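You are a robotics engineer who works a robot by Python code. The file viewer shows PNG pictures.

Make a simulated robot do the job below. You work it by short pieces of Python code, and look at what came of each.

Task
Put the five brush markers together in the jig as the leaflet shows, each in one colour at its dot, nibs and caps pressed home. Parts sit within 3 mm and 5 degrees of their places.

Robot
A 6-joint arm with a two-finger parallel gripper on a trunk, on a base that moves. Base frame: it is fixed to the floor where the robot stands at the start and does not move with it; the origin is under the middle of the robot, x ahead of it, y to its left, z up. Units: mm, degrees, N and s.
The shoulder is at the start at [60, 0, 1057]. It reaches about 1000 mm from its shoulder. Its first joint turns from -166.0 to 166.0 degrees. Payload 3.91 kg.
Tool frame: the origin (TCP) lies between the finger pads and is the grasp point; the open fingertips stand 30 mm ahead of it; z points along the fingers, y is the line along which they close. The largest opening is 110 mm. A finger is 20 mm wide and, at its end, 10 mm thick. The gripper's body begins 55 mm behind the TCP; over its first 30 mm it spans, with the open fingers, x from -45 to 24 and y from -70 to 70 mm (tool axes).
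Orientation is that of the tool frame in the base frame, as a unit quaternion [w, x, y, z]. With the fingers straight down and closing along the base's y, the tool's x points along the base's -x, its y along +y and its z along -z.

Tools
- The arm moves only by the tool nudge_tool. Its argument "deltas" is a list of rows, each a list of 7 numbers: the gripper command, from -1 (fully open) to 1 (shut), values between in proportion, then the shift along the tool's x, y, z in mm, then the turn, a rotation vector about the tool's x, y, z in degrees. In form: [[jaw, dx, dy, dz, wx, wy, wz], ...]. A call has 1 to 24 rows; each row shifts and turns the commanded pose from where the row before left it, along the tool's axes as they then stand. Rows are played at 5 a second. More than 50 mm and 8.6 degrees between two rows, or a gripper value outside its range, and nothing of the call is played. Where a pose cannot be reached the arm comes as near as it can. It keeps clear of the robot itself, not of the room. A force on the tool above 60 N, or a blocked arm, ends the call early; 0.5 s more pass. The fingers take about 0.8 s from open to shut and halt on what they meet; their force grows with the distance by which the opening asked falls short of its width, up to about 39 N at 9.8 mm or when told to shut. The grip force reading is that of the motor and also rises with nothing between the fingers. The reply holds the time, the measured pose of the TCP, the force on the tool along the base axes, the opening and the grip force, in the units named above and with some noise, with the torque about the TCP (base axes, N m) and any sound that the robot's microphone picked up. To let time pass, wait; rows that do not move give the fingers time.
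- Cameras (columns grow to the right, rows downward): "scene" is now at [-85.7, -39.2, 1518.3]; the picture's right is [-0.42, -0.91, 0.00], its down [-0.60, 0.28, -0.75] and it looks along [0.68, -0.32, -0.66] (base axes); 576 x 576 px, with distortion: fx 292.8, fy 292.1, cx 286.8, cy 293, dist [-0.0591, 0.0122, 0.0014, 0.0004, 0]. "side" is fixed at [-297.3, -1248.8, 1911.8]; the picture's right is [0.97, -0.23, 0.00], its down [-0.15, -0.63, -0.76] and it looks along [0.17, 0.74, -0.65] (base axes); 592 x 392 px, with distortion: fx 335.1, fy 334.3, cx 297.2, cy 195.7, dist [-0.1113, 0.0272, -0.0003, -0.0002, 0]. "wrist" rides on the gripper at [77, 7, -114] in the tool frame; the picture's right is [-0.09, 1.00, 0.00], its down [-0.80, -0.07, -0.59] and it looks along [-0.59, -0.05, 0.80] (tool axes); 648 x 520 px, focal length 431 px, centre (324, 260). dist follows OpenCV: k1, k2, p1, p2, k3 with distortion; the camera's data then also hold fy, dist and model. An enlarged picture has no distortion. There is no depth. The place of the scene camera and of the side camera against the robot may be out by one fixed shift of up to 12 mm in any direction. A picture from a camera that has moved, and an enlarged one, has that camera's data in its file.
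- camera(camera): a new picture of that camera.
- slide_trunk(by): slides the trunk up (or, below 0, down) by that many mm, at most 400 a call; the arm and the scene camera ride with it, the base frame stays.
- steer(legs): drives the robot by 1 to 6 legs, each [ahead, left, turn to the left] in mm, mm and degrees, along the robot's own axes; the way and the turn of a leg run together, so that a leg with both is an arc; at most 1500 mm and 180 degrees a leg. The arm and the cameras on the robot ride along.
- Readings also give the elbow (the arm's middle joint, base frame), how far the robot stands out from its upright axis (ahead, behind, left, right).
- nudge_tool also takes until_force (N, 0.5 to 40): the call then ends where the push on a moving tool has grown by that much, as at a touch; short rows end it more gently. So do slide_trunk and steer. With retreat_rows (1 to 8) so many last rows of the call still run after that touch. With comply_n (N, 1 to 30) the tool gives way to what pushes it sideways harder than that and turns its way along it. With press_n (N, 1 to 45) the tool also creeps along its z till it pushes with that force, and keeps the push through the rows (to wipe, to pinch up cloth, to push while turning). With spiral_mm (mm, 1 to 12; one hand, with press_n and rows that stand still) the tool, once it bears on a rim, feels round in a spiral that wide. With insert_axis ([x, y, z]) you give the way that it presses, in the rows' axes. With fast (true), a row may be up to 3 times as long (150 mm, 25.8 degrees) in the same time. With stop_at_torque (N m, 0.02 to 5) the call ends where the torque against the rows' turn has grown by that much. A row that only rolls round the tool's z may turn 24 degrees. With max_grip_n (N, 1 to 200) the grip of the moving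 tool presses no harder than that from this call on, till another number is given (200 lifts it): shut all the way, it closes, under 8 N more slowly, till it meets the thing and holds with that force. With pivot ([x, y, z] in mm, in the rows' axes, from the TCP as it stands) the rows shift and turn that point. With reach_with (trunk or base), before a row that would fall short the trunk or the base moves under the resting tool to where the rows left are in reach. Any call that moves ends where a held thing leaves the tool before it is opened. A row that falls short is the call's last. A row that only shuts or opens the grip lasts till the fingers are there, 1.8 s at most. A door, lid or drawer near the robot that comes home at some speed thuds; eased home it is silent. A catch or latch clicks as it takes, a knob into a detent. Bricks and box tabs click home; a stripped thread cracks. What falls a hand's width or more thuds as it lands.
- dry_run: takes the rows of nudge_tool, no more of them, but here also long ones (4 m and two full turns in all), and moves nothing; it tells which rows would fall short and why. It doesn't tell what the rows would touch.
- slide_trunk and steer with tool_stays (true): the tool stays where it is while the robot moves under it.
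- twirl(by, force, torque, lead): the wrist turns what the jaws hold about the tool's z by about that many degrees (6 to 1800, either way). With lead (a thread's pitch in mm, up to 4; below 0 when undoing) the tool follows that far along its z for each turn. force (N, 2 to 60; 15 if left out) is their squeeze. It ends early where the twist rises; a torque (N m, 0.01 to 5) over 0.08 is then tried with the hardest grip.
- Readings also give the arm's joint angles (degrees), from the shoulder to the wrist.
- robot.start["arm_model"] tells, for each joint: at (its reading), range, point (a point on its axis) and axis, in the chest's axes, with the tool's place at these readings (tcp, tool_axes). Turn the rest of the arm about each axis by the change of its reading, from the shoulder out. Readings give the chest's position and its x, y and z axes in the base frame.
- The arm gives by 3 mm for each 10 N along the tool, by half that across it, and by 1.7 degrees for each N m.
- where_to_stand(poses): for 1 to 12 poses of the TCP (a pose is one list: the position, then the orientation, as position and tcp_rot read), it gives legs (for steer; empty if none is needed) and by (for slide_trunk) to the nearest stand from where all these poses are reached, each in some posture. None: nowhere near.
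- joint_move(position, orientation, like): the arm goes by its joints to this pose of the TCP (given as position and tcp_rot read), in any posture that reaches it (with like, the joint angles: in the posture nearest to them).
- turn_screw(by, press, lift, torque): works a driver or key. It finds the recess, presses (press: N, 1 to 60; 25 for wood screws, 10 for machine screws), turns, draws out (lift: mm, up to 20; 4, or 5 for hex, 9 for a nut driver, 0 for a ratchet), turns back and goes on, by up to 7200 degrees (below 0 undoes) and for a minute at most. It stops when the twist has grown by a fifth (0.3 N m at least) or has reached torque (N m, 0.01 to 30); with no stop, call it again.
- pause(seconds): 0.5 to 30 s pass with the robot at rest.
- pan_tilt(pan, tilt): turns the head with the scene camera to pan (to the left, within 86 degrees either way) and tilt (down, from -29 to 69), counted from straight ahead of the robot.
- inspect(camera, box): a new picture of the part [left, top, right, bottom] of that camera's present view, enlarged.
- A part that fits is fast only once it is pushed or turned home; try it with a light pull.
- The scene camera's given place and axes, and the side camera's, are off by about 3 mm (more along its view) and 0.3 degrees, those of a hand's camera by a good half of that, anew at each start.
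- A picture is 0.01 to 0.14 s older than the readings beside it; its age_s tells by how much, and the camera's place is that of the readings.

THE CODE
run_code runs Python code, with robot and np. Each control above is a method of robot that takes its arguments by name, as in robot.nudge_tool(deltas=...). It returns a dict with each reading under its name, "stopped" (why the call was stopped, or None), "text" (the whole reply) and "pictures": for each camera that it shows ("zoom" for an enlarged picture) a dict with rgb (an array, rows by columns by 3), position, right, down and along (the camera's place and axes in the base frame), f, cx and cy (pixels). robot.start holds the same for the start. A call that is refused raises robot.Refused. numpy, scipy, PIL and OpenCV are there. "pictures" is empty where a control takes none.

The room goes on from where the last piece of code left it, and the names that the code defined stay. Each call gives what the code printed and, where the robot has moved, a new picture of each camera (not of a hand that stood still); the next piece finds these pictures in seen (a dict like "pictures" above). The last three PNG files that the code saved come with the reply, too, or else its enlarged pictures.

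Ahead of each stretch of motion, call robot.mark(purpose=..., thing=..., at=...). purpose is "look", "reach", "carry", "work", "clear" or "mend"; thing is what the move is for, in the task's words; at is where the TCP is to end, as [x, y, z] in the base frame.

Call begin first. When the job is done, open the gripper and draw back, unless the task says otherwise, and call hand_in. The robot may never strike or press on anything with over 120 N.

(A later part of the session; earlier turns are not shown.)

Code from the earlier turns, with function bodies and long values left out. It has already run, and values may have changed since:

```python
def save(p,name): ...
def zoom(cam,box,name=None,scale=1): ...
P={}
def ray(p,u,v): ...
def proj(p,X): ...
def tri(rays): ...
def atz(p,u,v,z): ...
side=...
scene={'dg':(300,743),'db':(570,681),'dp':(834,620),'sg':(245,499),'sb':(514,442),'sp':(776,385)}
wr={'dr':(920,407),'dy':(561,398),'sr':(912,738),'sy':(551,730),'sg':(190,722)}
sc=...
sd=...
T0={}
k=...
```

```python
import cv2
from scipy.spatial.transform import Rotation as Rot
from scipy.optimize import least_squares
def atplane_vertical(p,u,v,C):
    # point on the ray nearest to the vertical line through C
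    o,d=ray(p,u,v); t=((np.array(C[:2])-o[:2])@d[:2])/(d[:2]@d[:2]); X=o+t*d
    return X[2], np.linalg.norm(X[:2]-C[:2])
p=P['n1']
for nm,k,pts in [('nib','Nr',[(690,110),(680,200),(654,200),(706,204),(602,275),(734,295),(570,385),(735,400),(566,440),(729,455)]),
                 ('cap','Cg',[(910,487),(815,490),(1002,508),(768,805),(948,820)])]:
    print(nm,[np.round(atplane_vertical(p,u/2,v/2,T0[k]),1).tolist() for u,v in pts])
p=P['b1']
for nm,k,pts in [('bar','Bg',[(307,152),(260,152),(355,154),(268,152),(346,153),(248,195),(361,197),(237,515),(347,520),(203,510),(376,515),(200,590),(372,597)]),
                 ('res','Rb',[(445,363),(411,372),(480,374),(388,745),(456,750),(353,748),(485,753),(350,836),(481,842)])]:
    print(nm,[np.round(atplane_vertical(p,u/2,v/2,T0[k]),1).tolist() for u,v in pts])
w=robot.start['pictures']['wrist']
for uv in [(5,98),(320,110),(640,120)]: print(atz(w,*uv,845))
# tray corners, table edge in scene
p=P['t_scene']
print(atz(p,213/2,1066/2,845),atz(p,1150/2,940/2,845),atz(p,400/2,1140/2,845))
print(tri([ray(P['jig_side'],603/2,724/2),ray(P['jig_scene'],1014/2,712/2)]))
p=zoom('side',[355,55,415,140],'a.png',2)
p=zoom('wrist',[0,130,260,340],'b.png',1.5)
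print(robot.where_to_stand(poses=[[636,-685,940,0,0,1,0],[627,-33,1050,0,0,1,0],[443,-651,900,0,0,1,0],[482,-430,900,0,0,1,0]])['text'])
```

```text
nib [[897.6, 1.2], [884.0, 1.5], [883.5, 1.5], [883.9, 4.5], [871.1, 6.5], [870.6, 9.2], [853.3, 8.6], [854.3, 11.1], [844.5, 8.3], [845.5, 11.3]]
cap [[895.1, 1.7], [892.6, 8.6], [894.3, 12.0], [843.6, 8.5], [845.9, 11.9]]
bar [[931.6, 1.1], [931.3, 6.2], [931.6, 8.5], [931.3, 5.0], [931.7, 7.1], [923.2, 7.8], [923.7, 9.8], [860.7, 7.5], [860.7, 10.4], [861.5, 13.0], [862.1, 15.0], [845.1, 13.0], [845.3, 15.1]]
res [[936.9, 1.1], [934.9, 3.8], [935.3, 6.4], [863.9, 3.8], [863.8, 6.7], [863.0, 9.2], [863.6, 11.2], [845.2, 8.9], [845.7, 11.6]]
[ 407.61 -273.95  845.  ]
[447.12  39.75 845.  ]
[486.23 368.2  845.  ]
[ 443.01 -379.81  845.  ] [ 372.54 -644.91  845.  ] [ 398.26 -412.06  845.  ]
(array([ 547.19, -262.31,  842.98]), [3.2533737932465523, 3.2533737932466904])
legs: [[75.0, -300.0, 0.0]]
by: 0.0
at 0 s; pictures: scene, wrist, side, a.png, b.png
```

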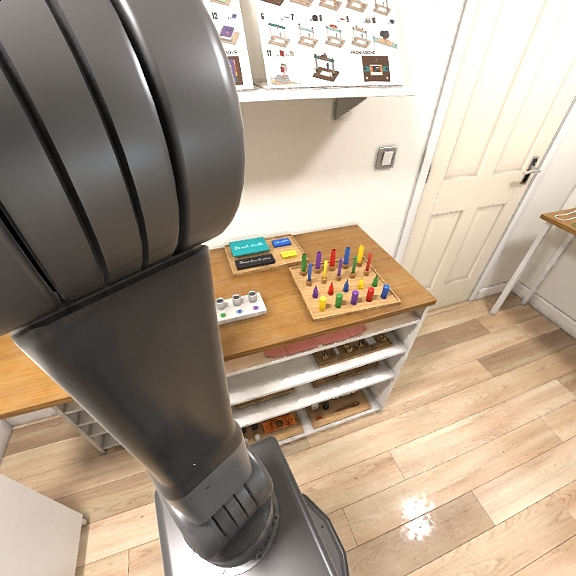

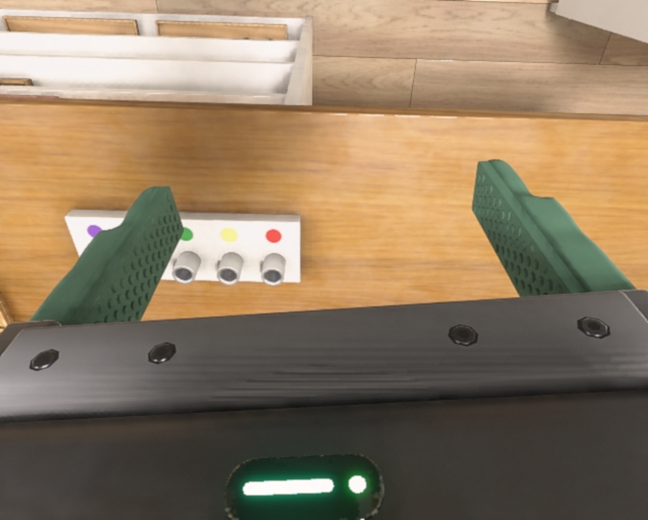

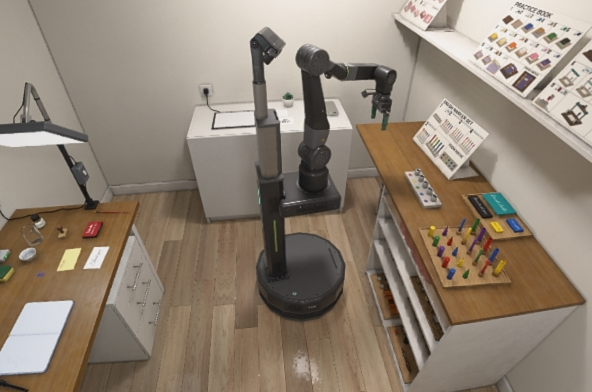

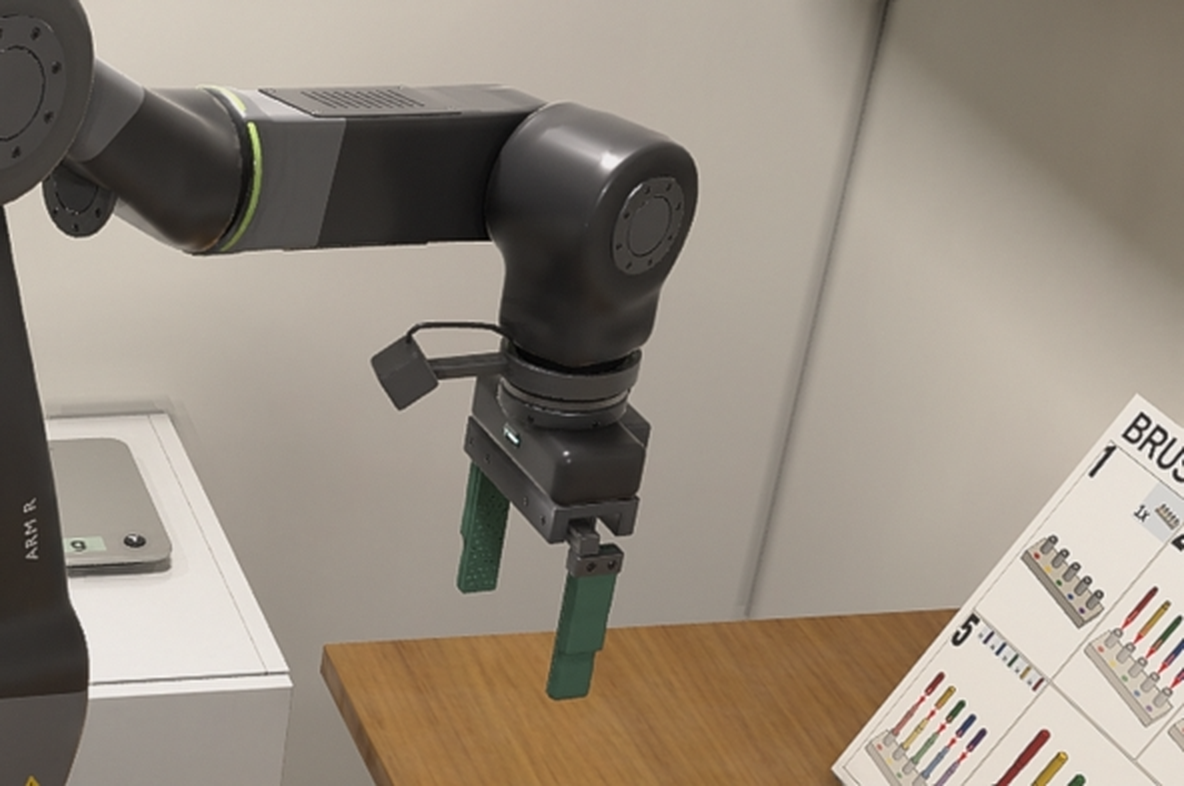

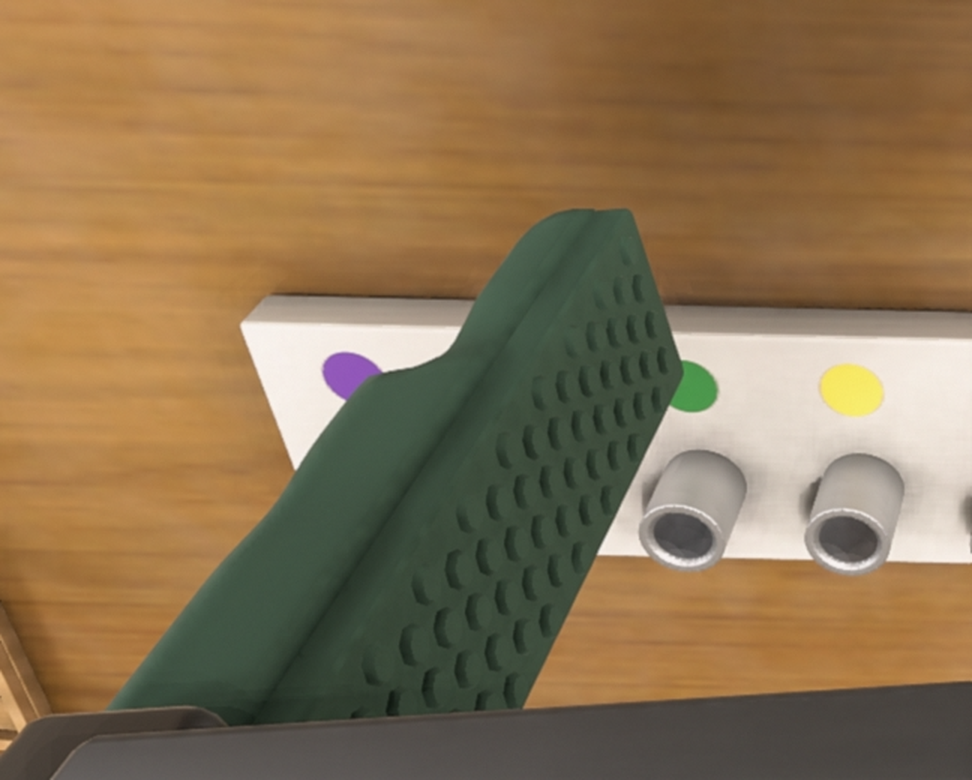

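```python
P['fl']=zoom('wrist',[120,170,228,256],'a.png',1.5)
P['fr']=zoom('wrist',[440,145,548,231],'b.png',1.5)
Rt=Rot.from_quat([0,1,0,0]).as_matrix()
pos0=np.array(robot.start['position'])
for k,s in (('fl',-1),('fr',1)):
    print(k,[ (proj(P[k],pos0+Rt@np.array([x,s*55,30]))*1.5).round(1).tolist() for x in (10,-10)])
print(Rt.T@(P['fl']['position']-pos0))
s=robot.start['pictures']['side']
p=zoom('side',[380,0,592,190],'c.png',1.5)
```

```text
fl [[488.6, 82.0], [620.9, 493.4]]
fr [[310.6, 85.8], [254.9, 527.2]]
[  75.9    6.7 -116.7]
at 0 s; pictures: a.png, b.png, c.png
```

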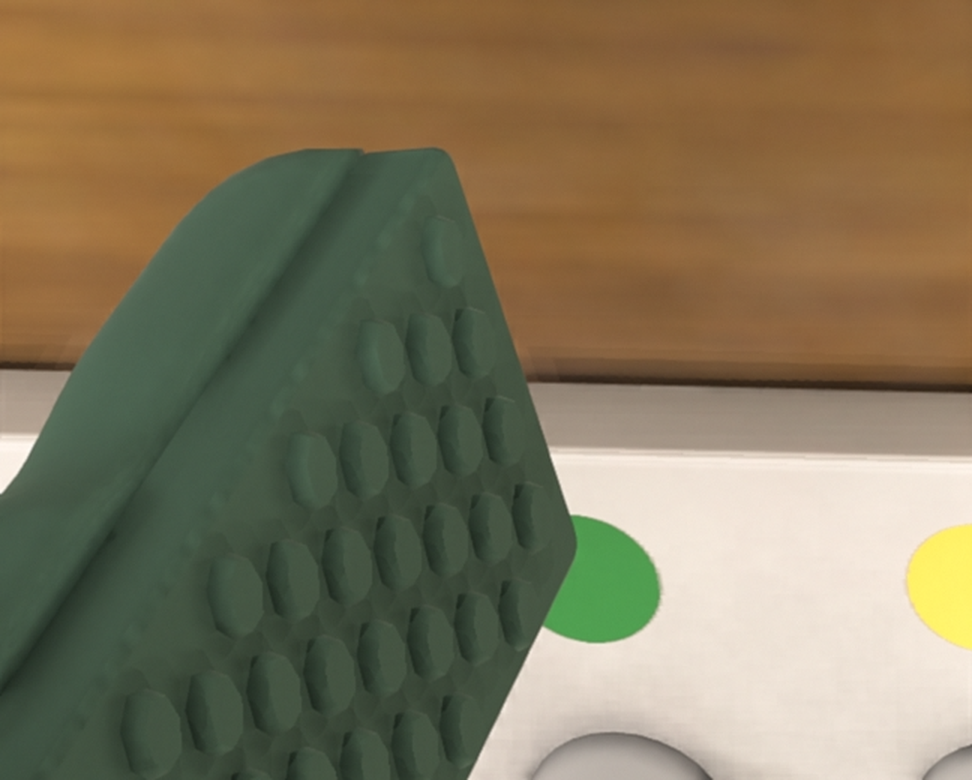

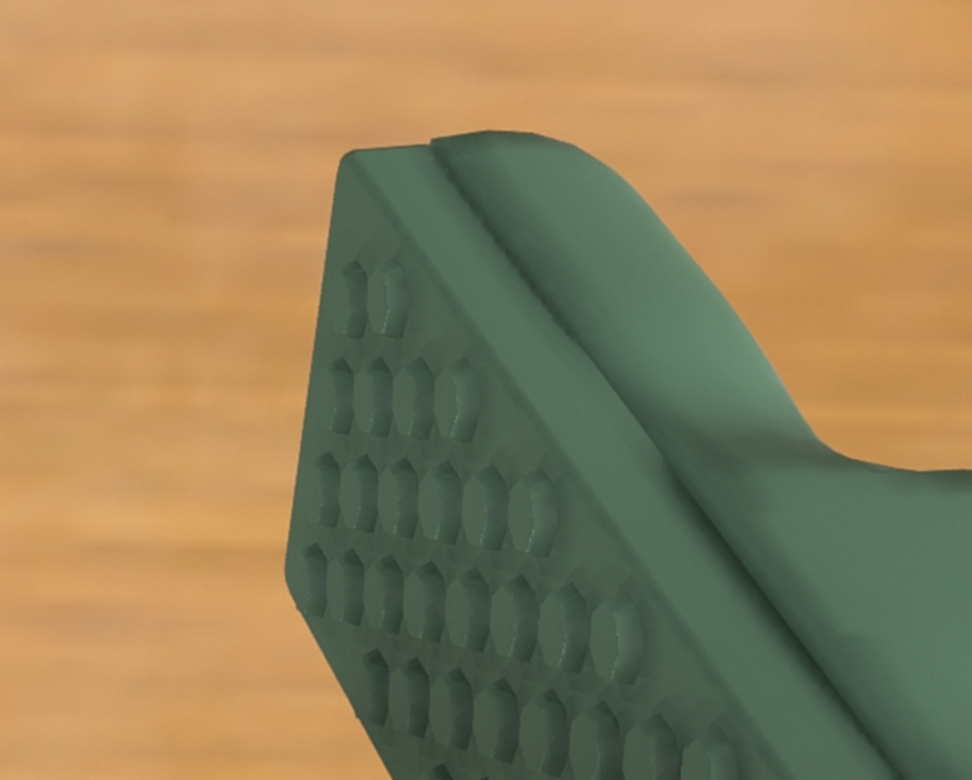

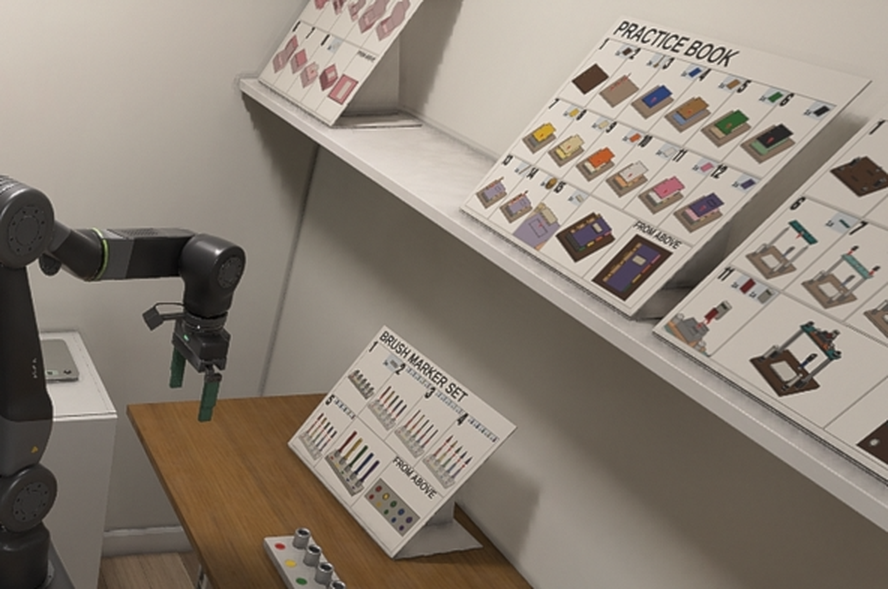

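```python
obs=[('fl',(450,147),(10,-55.05,30)),('fl',(578,548),(-10,-55.05,30)),('fr',(342,152),(10,55.05,30)),('fr',(285,585),(-10,55.05,30))]
def res(x):
    out=[]
    for k,uv,X in obs:
        q=dict(P[k]); q['position']=pos0+Rt@x[:3]
        X=np.array(X,float); X[0]*=x[3]/10
        out+=list(proj(q,pos0+Rt@X)*1.5-np.array(uv))
    return out
s=least_squares(res,[77,7,-114,10]);print(s.x,np.round(s.fun,1))
ps=zoom('scene',[220,40,320,140],'a.png',1)
print(proj(ps,[800,-400,1400]))
P['sh_side']=p;P['sh_scene']=ps
```

```text
[  75.92    6.96 -111.45    9.61] [-2.3  2.8  3.   2.9 -0.1 -1.9 -0.3 -3.7]
[285.86 341.56]
at 0 s; pictures: a.png
```

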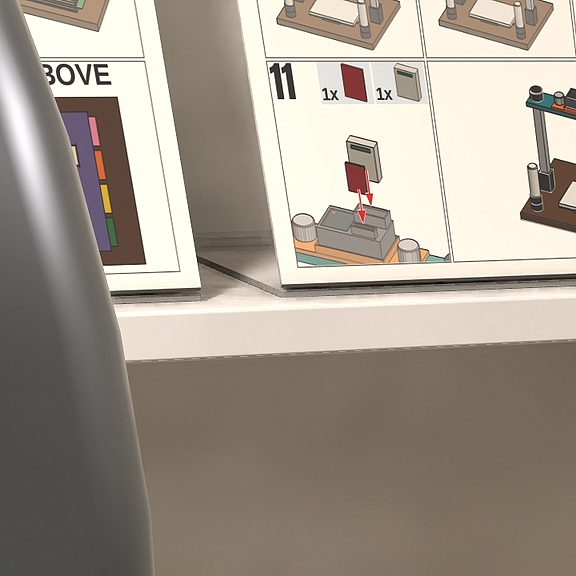

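```python
print(tri([ray(P['sh_scene'],201,289),ray(P['sh_side'],632/1.5,316/1.5)]))
print(atz(P['sh_side'],395/1.5,558/1.5,840),atz(P['sh_side'],288/1.5,445/1.5,840))
print(atplane_vertical(P['sh_side'],516/1.5,427/1.5,np.array([850,-90,0])))
def Rq(q): return Rot.from_quat([q[1],q[2],q[3],q[0]])
def Rdown(yaw): return Rot.from_euler('z',yaw,degrees=True)*Rot.from_quat([0,1,0,0])
def jaw(w): return float(np.clip(1-2*w/110,-1,1))
LOG=[]
class S: pass
S.pos=np.array(robot.start['position'],float); S.R=Rq(robot.start['tcp_rot']); S.jaw=-1.0; S.last=robot.start
def show(r):
    S.last=r; LOG.append({k:v for k,v in r.items() if k!='pictures'})
    R=Rq(r['tcp_rot']); e=(R*Rot.from_quat([0,1,0,0]).inv()).as_rotvec(degrees=True)
    print('t',r['clock'],'pos',r['position'],'rot',e.round(2),'F',r['contact_force'],'T',r['ft_torque'],'w',r['gripper_width'],'gf',r['gripper_force'],'stop',r['stopped'])
    known=('clock','position','tcp_rot','contact_force','ft_torque','gripper_width','gripper_force','joint angles','elbow','trunk travel','robot x','stands out','chest','head pan')
    ex=[l for l in r['text'].split('\n') if not l.startswith(known)]
    if ex: print('   ',ex)
    return r
def rounded(pts,rad):
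    pts=[np.array(p,float) for p in pts]; out=[pts[0]]
    for i in range(1,len(pts)-1):
        a,b,c=pts[i-1],pts[i],pts[i+1]; la=np.linalg.norm(b-a); lc=np.linalg.norm(c-b)
        rr=rad[i-1] if hasattr(rad,'__len__') else rad
        ra=min(rr,la*(1 if i==1 else .5)); rc=min(rr,lc*(1 if i==len(pts)-2 else .5))
        p0=b+(a-b)/la*ra; p2=b+(c-b)/lc*rc
        for t in np.linspace(0,1,16): out.append((1-t)**2*p0+2*t*(1-t)*b+t*t*p2)
    out.append(pts[-1]); return np.array(out)
def plan(pts,yaw=None,w=None,rad=40,vmax=46,n=None,wwin=(0,1),ywin=(0,1),R1=None):
    C=rounded([S.pos]+list(pts),rad); s=np.r_[0,np.cumsum(np.linalg.norm(np.diff(C,axis=0),axis=1))]; L=s[-1]
    if R1 is None: R1=S.R if yaw is None else Rdown(yaw)
    rv=(S.R.inv()*R1).as_rotvec()
    def prof(n):
        k=np.arange(n)+.5; v=np.minimum(1,np.minimum(k/2.5,(n-k)/3.0)); return np.cumsum(v)/v.sum()
    if n is None:
        n=1
        while (np.diff(np.r_[0,prof(n)]).max()*L>vmax) or np.diff(np.r_[0,prof(n)]).max()*np.degrees(np.linalg.norm(rv))/(ywin[1]-ywin[0])>8: n+=1
    u=prof(n); rows=[]; p=S.pos.copy(); R=S.R; j1=S.jaw if w is None else jaw(w)
    for ui in u:
        q=np.array([np.interp(ui*L,s,C[:,i]) for i in range(3)])
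        Rn=S.R*Rot.from_rotvec(rv*np.clip((ui-ywin[0])/(ywin[1]-ywin[0]),0,1))
        j=S.jaw+(j1-S.jaw)*np.clip((ui-wwin[0])/max(1e-6,wwin[1]-wwin[0]),0,1)
        rows.append([float(j)]+R.inv().apply(q-p).tolist()+(R.inv()*Rn).as_rotvec(degrees=True).tolist()); p=q; R=Rn
    return rows,p,R,j1
def go(pts,kw={},**a):
    rows,p,R,j=plan(pts,**a)
    r=robot.nudge_tool(deltas=rows,**kw)
    S.pos=p;S.R=R;S.jaw=j
    if r['stopped']: S.pos=np.array(r['position'],float)
    return show(r)
for tgt in ([627,-33,1080],[636,-685,920],[482,-430,880]):
    print(np.array(tgt)-[80,-330,0], np.hypot(*(np.array(tgt[:2])-[80,-330])))
```

```text
(array([ 774.1 , -345.86, 1427.74]), [0.9190186195691664, 0.919018619569378])
[808.99 -81.71 840.  ] [810.94 338.34 840.  ]
(np.float64(1139.620664240294), np.float64(65.25343146235573))
[ 547  297 1080] 622.4291124296806
[ 556 -355  920] 659.6673404072692
[ 402 -100  880] 414.2511315615203
at 0 s; pictures: none, as the robot has not moved
```

```python
robot.mark(purpose='reach',thing='red barrel',at=[405,-281,1172])
r=show(robot.steer(legs=[[20,-330,0]]))
print(r['text'])
S.pos=np.array(r['position'],float); S.R=Rq(r['tcp_rot'])
```

```text
t 2.5 pos [404.2, -272.0, 1173.0] rot [0. 0. 0.] F [0.0, 0.3, 0.2] T [-0.01, -0.02, -0.03] w 110.1 gf 0.0 stop None
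clock: 2.5
position: [404.2, -272.0, 1173.0]
tcp_rot: [0.0, 0.0, 1.0, 0.0]
contact_force: [0.0, 0.3, 0.2]
ft_torque: [-0.01, -0.02, -0.03]
gripper_width: 110.1
gripper_force: 0.0
joint angles: [-20.0, 3.4, 0.0, 96.5, 0.0, 80.1, 20.1]
elbow: [53.8, -328.8, 1490.5]
trunk travel left (down, up): [-472.0, 68.0]
robot x, y, heading: [18.8, -321.1, 0.0]
stands out: [431.0, 280.0, 280.0, 280.0]
chest position: [18.9, -320.8, 1057.0]
chest axes: [[1.0, 0.0, -0.0001], [0.0, 1.0, 0.0], [0.0001, 0.0, 1.0]]
head pan, tilt: [-25.1, 41.5]
at 2 s; pictures: scene, wrist, side
```

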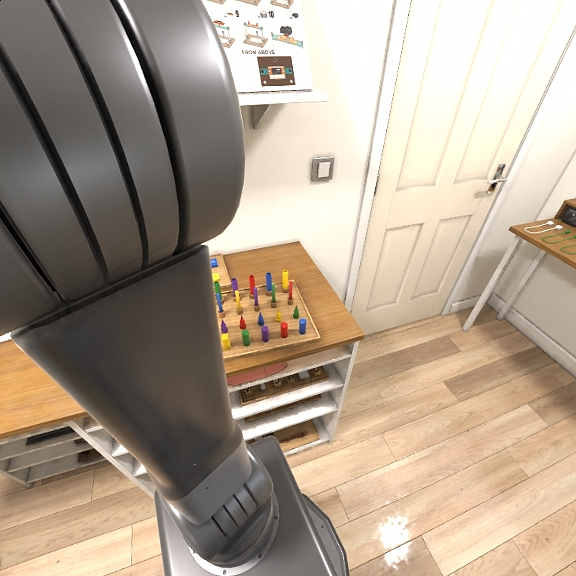

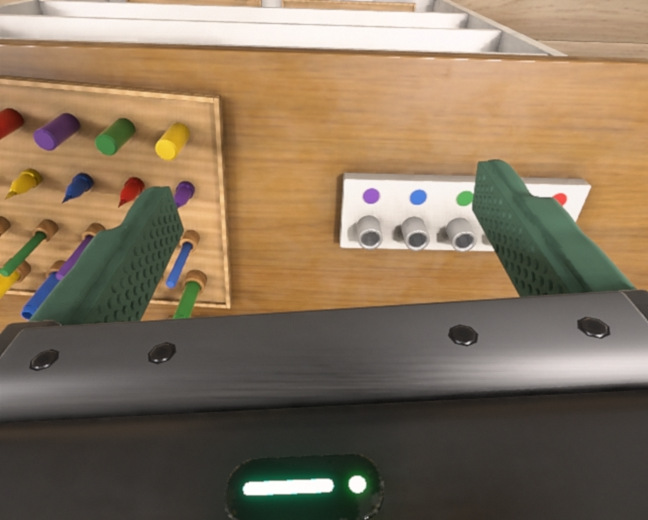

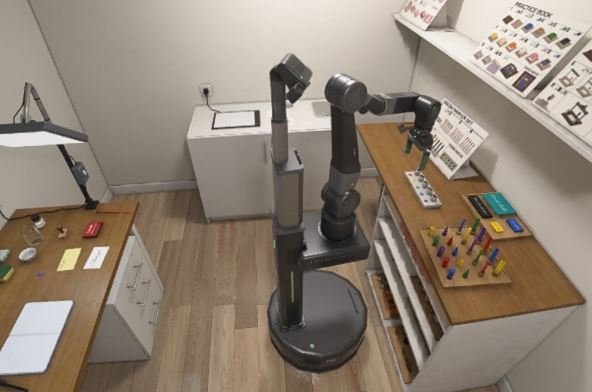

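```python
for i in range(4):
    r=robot.camera(camera='wrist'); print(r['text'].replace('\n',' | ')[:300], r['pictures']['wrist']['position'],r['pictures']['wrist']['along'].tolist())
P['w2_jig']=zoom('wrist',[335,160,495,270],'a.png',2)
P['w2_tray']=zoom('wrist',[0,95,230,300],'b.png',2)
P['s2_tray']=zoom('scene',[215,262,315,352],'c.png',2)
print({a:b for a,b in P['s2_tray'].items() if a!='rgb'})
```

```text
taken [ 327.1 -265.5 1288.3] [0.5917, -0.0513, -0.8045]
taken [ 327.1 -265.5 1288.3] [0.5917, -0.0513, -0.8045]
taken [ 327.1 -265.5 1288.3] [0.5917, -0.0513, -0.8045]
taken [ 327.1 -265.5 1288.3] [0.5917, -0.0513, -0.8045]
{'position': array([ -66.4, -361.6, 1518.3]), 'right': array([-0.42, -0.91,  0.  ]), 'down': array([-0.6 ,  0.28, -0.75]), 'along': array([ 0.68, -0.32, -0.66]), 'f': 1678.8, 'cx': 414.0, 'cy': 207.2, 'age_s': 0.043}
at 2 s; pictures: a.png, b.png, c.png
```

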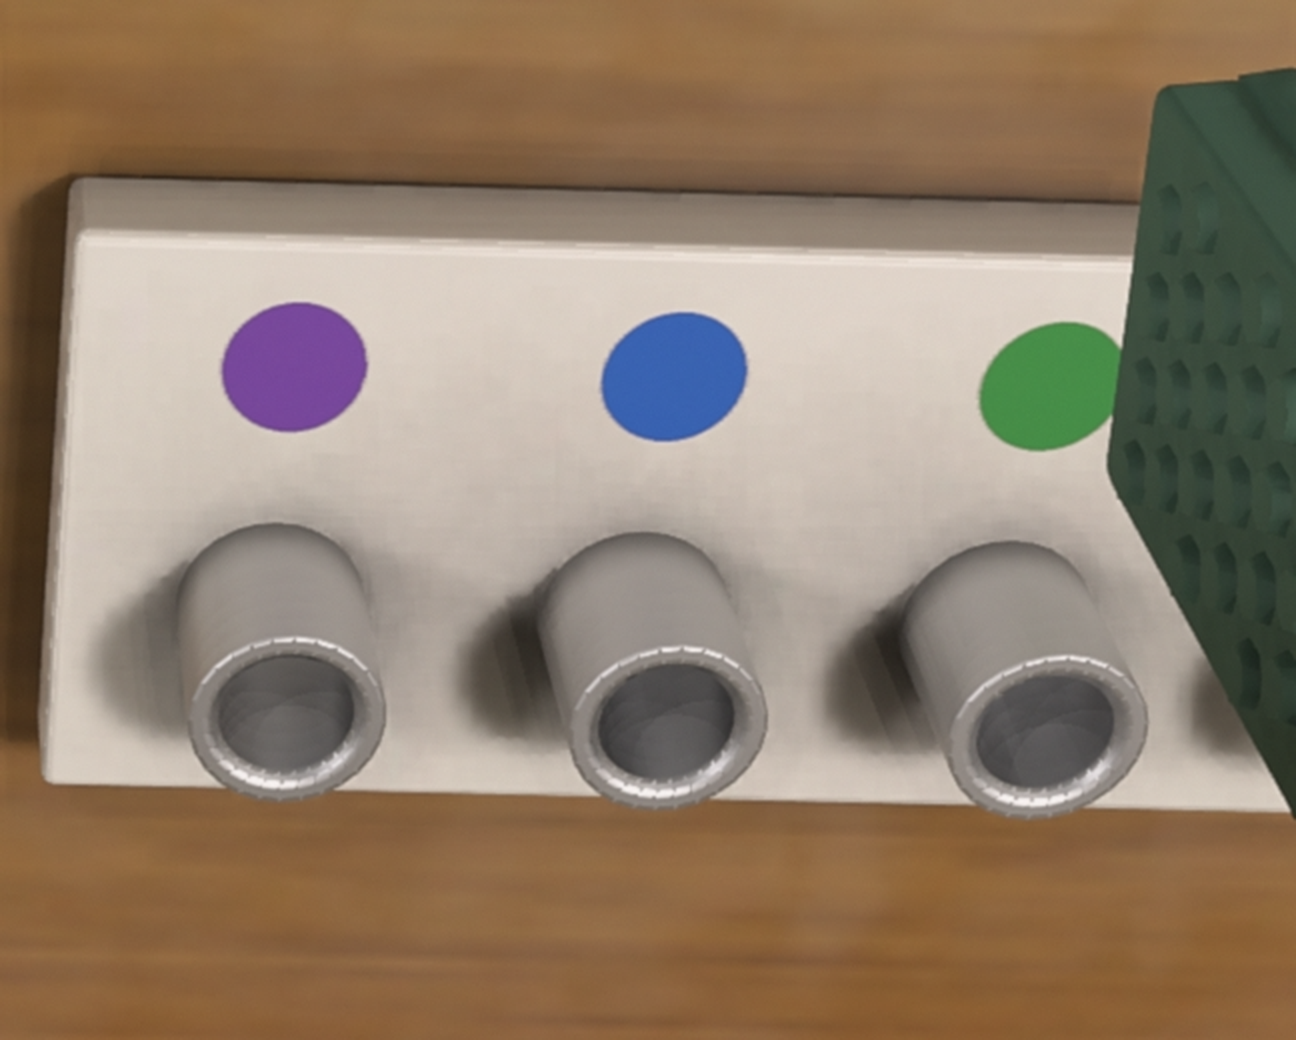

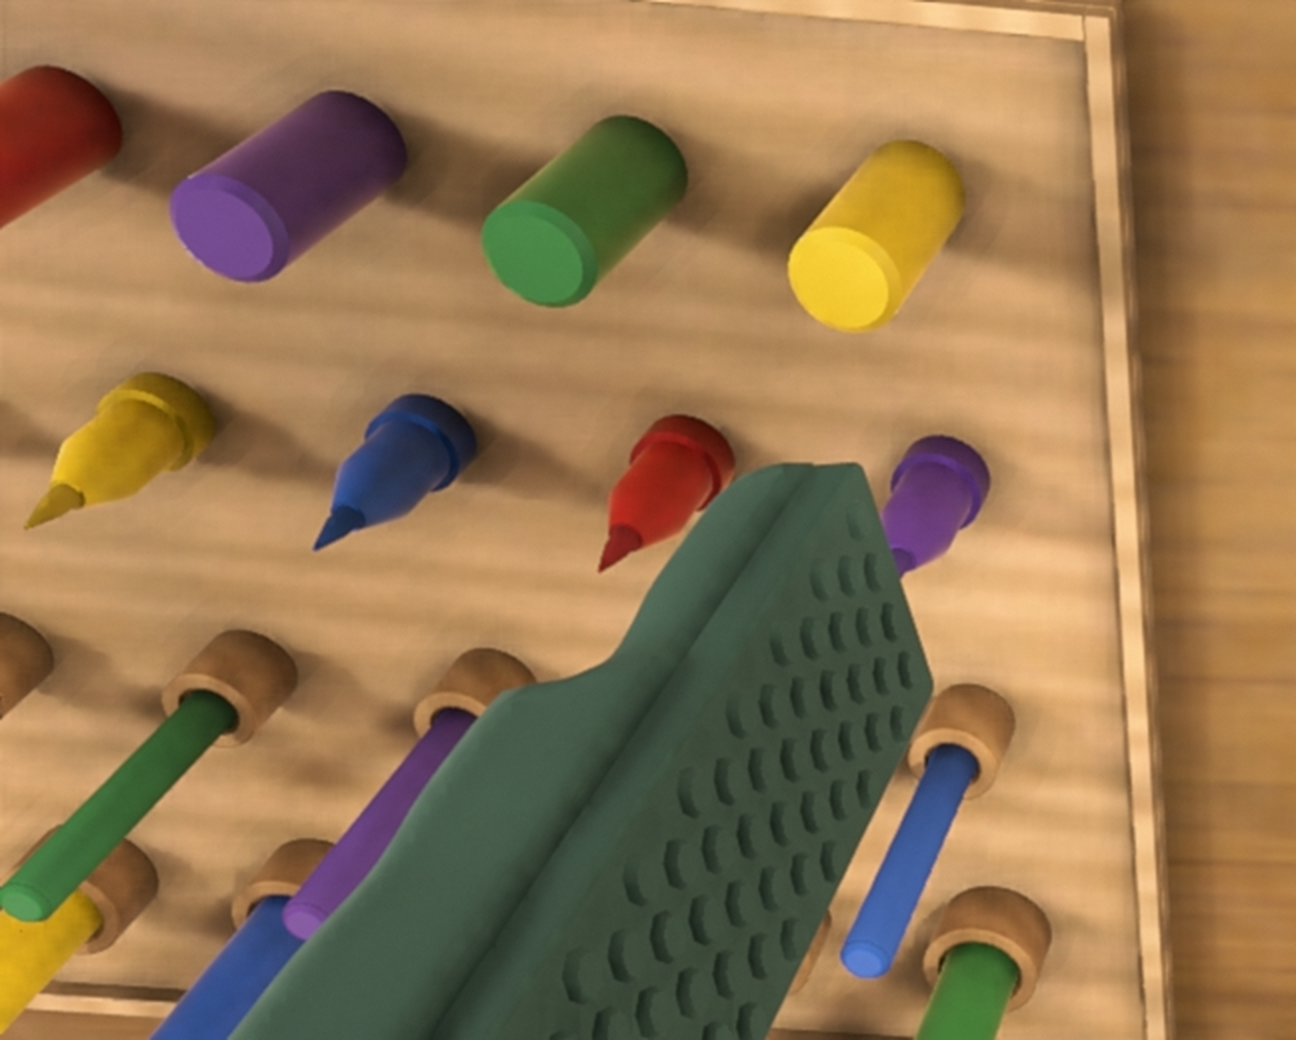

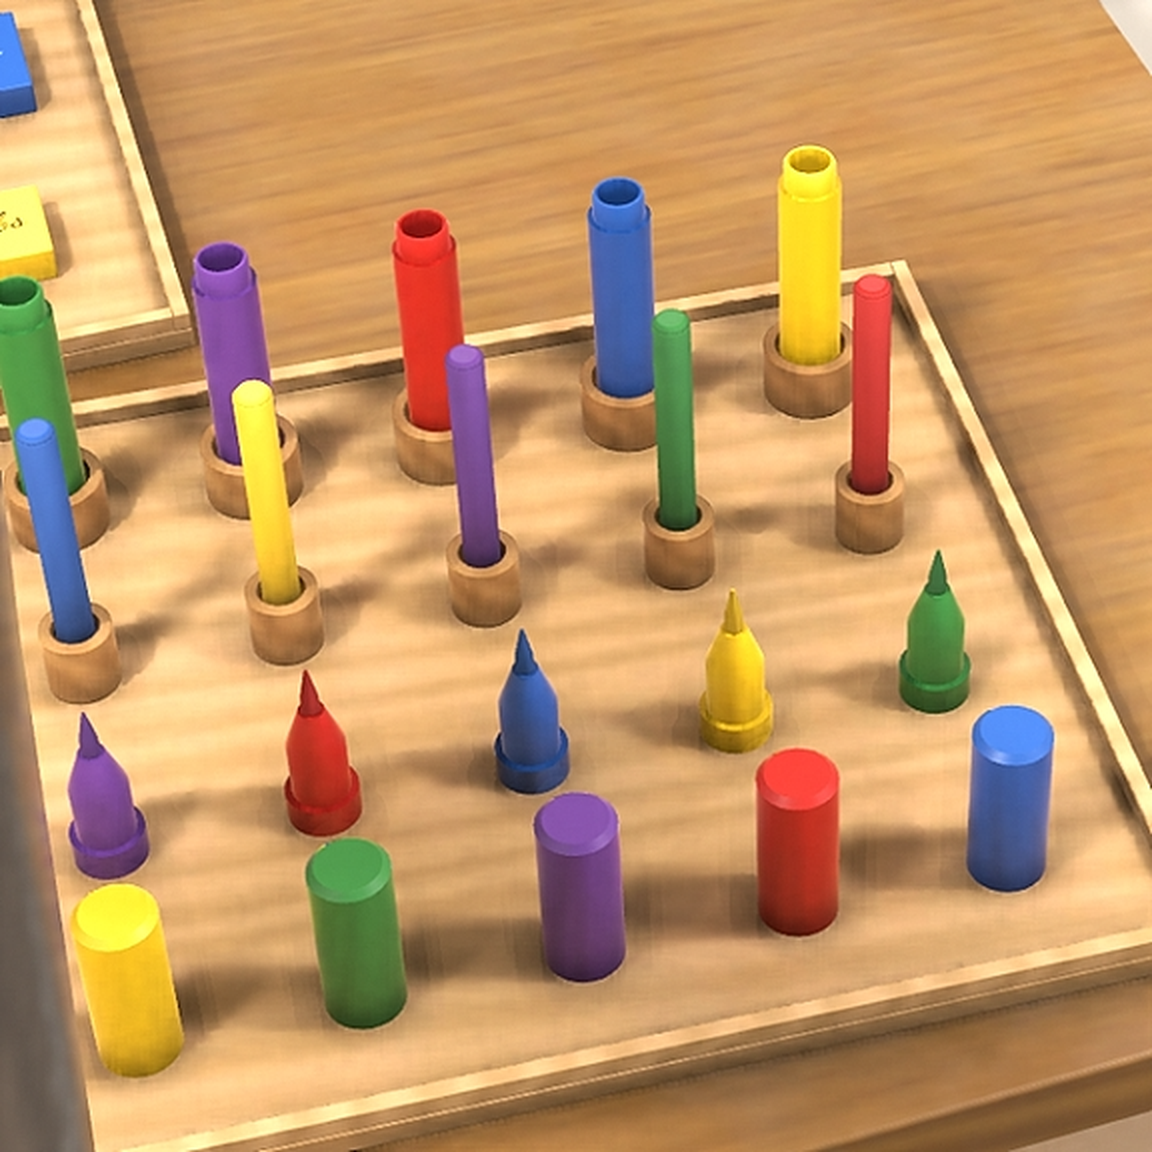

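```python
print('sg ww',tri([ray(P['jig_wrist'],190/2,722/2),ray(P['w2_jig'],1048/2,736/2)]))
print('sg ss',tri([ray(P['jig_side'],639/2,291/2),ray(P['jig_scene'],245/2,499/2)]))
w2={'Cy':(839,281),'Cg':(535,254),'Cp':(224,229),'Nr':(598,572),'Nb':(313,550),'Ny':(24,529),'Rb':(865,961),'Rp':(303,920),'Rg':(21,901)}
s2={'Bp':(221,257),'Br':(422,224),'Bb':(617,192),'By':(810,159),'Rb':(35,430),'Ry':(252,391),'Rp':(464,355),'Rg':(672,320),'Rr':(873,286),'Np':(83,712),'Nr':(305,669),'Nb':(522,628),'Ny':(732,589),'Ng':(938,549),'Cy':(116,913),'Cg':(348,866),'Cp':(577,820),'Cr':(797,775),'Cb':(1012,732)}
for k in w2:
    X,e=tri([ray(P['t_scene'],sc[k][0]/2,sc[k][1]/2),ray(P['s2_tray'],s2[k][0]/2,s2[k][1]/2)])
    print(k,T0[k],'scene2',X,np.round(e,1),'wrist@z',atz(P['w2_tray'],w2[k][0]/2,w2[k][1]/2,T0[k][2])-T0[k],atz(P['w2_tray'],w2[k][0]/2,w2[k][1]/2,T0[k][2]+5)-T0[k])
```

```text
sg ww (array([ 605.8 , -134.5 ,  895.61]), [0.9188024218168988, 0.9188024218167387])
sg ss (array([ 618.8 , -133.9 ,  890.21]), [2.7304083663386756, 2.7304083663387333])
Cy [ 482.52 -430.3   897.19] scene2 [ 477.93 -428.86  897.94] [0.3 0.3] wrist@z [-9.94  1.23  0.  ] [-11.8    3.32   5.  ]
Cg [ 472.96 -485.78  896.66] scene2 [ 468.25 -483.81  897.95] [0.1 0.1] wrist@z [-10.31   1.81   0.  ] [-12.04   4.6    5.  ]
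Cp [ 462.64 -541.07  897.13] scene2 [ 458.94 -539.66  897.46] [0.2 0.2] wrist@z [-9.85  2.14  0.  ] [-11.46   5.63   5.  ]
Nr [ 537.27 -497.08  900.47] scene2 [ 531.65 -494.54  902.46] [0.2 0.2] wrist@z [-10.05   2.02   0.  ] [-12.63   4.98   5.  ]
Nb [ 526.9  -552.16  901.08] scene2 [ 522.3  -550.05  902.19] [0.3 0.3] wrist@z [-9.93  2.44  0.  ] [-12.39   6.11   5.  ]
Ny [ 517.67 -607.45  900.63] scene2 [ 513.33 -605.3   901.51] [0.5 0.5] wrist@z [-10.16   2.15   0.  ] [-12.49   6.53   5.  ]
Rb [ 611.77 -452.85  939.09] scene2 [ 605.66 -450.43  941.1 ] [0.3 0.3] wrist@z [-10.34   1.63   0.  ] [-14.27   4.29   5.  ]
Rp [ 591.73 -563.47  938.89] scene2 [ 587.55 -561.45  940.  ] [0. 0.] wrist@z [-10.95   1.14   0.  ] [-14.58   5.38   5.  ]
Rg [ 581.42 -618.53  939.33] scene2 [ 578.63 -617.47  939.21] [0.2 0.2] wrist@z [-10.77   1.94   0.  ] [-14.26   6.97   5.  ]
at 2 s; pictures: none, as the robot has not moved
```

```python
YAW=-8.5
robot.mark(purpose='reach',thing='red barrel',at=[645,-573,990])
r=go([[645,-573,1040],[645,-573,990]],yaw=YAW,w=38,rad=80)
print(r['text'])
def wz(box,name=None,scale=1.5):
    p=zoom('wrist',box,name,scale); p['tcp']=np.array(S.last['position']); p['q']=S.last['tcp_rot']; p['cmd']=S.pos.copy(); return p
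P['h1']=wz([220,90,430,290],'a.png',2)
```

```text
t 6.2 pos [644.9, -577.0, 990.4] rot [ 0.11  0.   -8.49] F [0.8, -0.4, -0.1] T [-0.03, -0.01, 0.01] w 37.9 gf 0.0 stop None
    ["joints allow a turn about the tool's z of: [180.0, -160.0]"]
clock: 6.2
position: [644.9, -577.0, 990.4]
tcp_rot: [0.0, 0.074, 0.997, 0.001]
contact_force: [0.8, -0.4, -0.1]
ft_torque: [-0.03, -0.01, 0.01]
gripper_width: 37.9
gripper_force: 0.0
joint angles: [18.2, 49.9, 0.0, 61.0, 0.2, 69.0, -9.9]
elbow: [359.5, -414.0, 1373.5]
joints allow a turn about the tool's z of: [180.0, -160.0]
trunk travel left (down, up): [-472.0, 68.0]
robot x, y, heading: [18.9, -321.3, 0.0]
stands out: [696.0, 280.0, 280.0, 314.0]
chest position: [20.6, -323.5, 1056.7]
chest axes: [[1.0, 0.0, -0.0017], [0.0, 1.0, 0.0008], [0.0017, -0.0008, 1.0]]
head pan, tilt: [-25.1, 41.5]
at 6 s; pictures: scene, wrist, side, a.png
```

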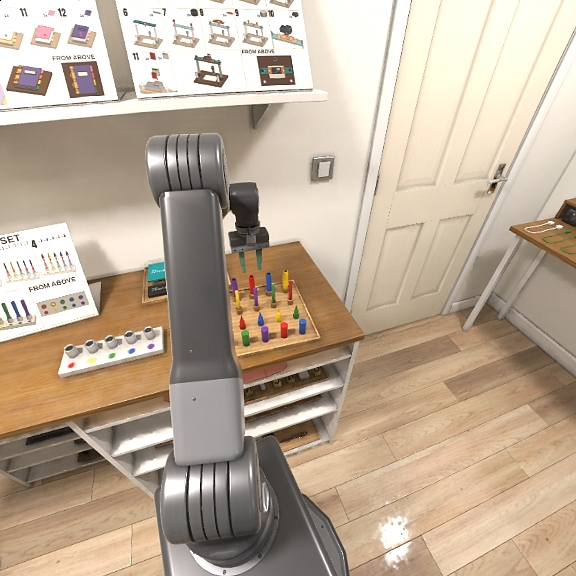

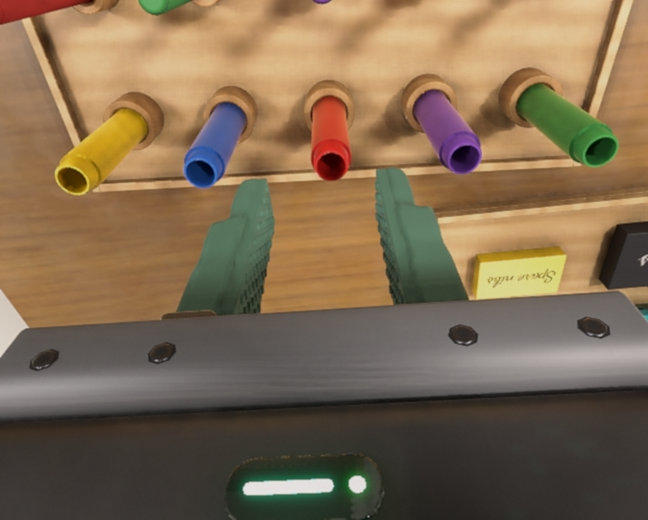

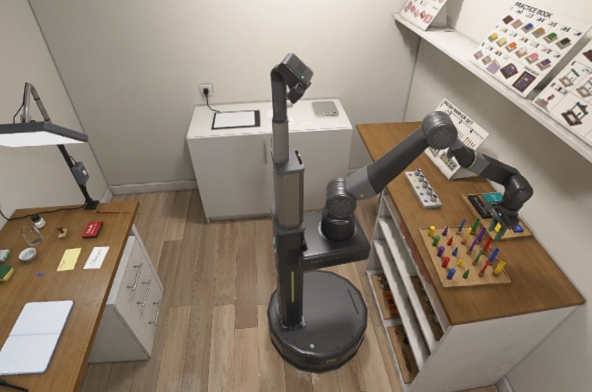

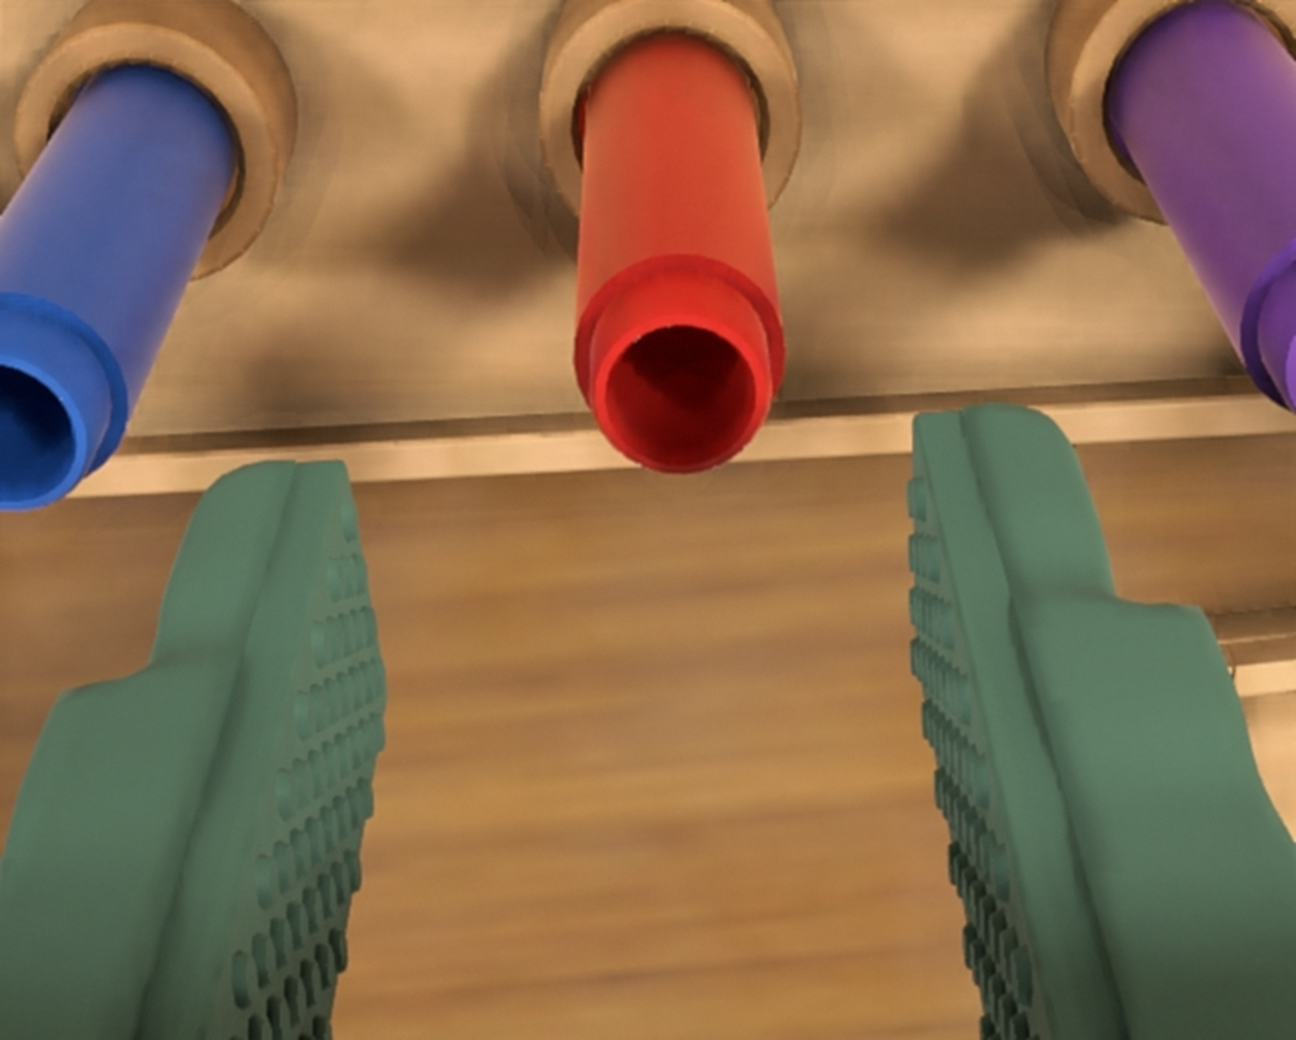

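```python
P['h1_fl']=wz([220,160,328,246],'a.png')
P['h1_fr']=wz([330,150,438,236],'b.png')
P['h1_B']={}
for k,box in {'y':[40,80,190,200],'b':[150,75,300,195],'r':[255,70,405,190],'p':[370,65,520,185],'g':[485,55,635,175]}.items():
    P['h1_B'][k]=wz(box)
P['h1_full']=seen['wrist']
P['h1_jig']=zoom('scene',[52,318,172,382],'c.png',2)
P['h1_leaf']=zoom('scene',[0,220,110,340])
for k in ('fl','w2_jig','h1'):
    p=P[k]; R=Rq(p['q']) if 'q' in p else Rot.from_quat([0,1,0,0])
    print(k,[R.inv().apply(p[a]).round(4).tolist() for a in ('right','down','along')], R.inv().apply(p['position']-p['tcp']) if 'tcp' in p else '')
```

```text
fl [[-0.0876, 0.9962, 0.0003], [-0.8007, -0.0702, -0.595], [-0.5927, -0.0524, 0.8037]] 
w2_jig [[-0.0879, 0.9961, -0.0011], [-0.8013, -0.0714, -0.5939], [-0.5917, -0.0513, 0.8045]] 
h1 [[-0.086, 0.9963, -0.0002], [-0.8007, -0.0693, -0.5951], [-0.5928, -0.0509, 0.8037]] [  75.88    7.21 -114.67]
at 6 s; pictures: a.png, b.png, c.png
```

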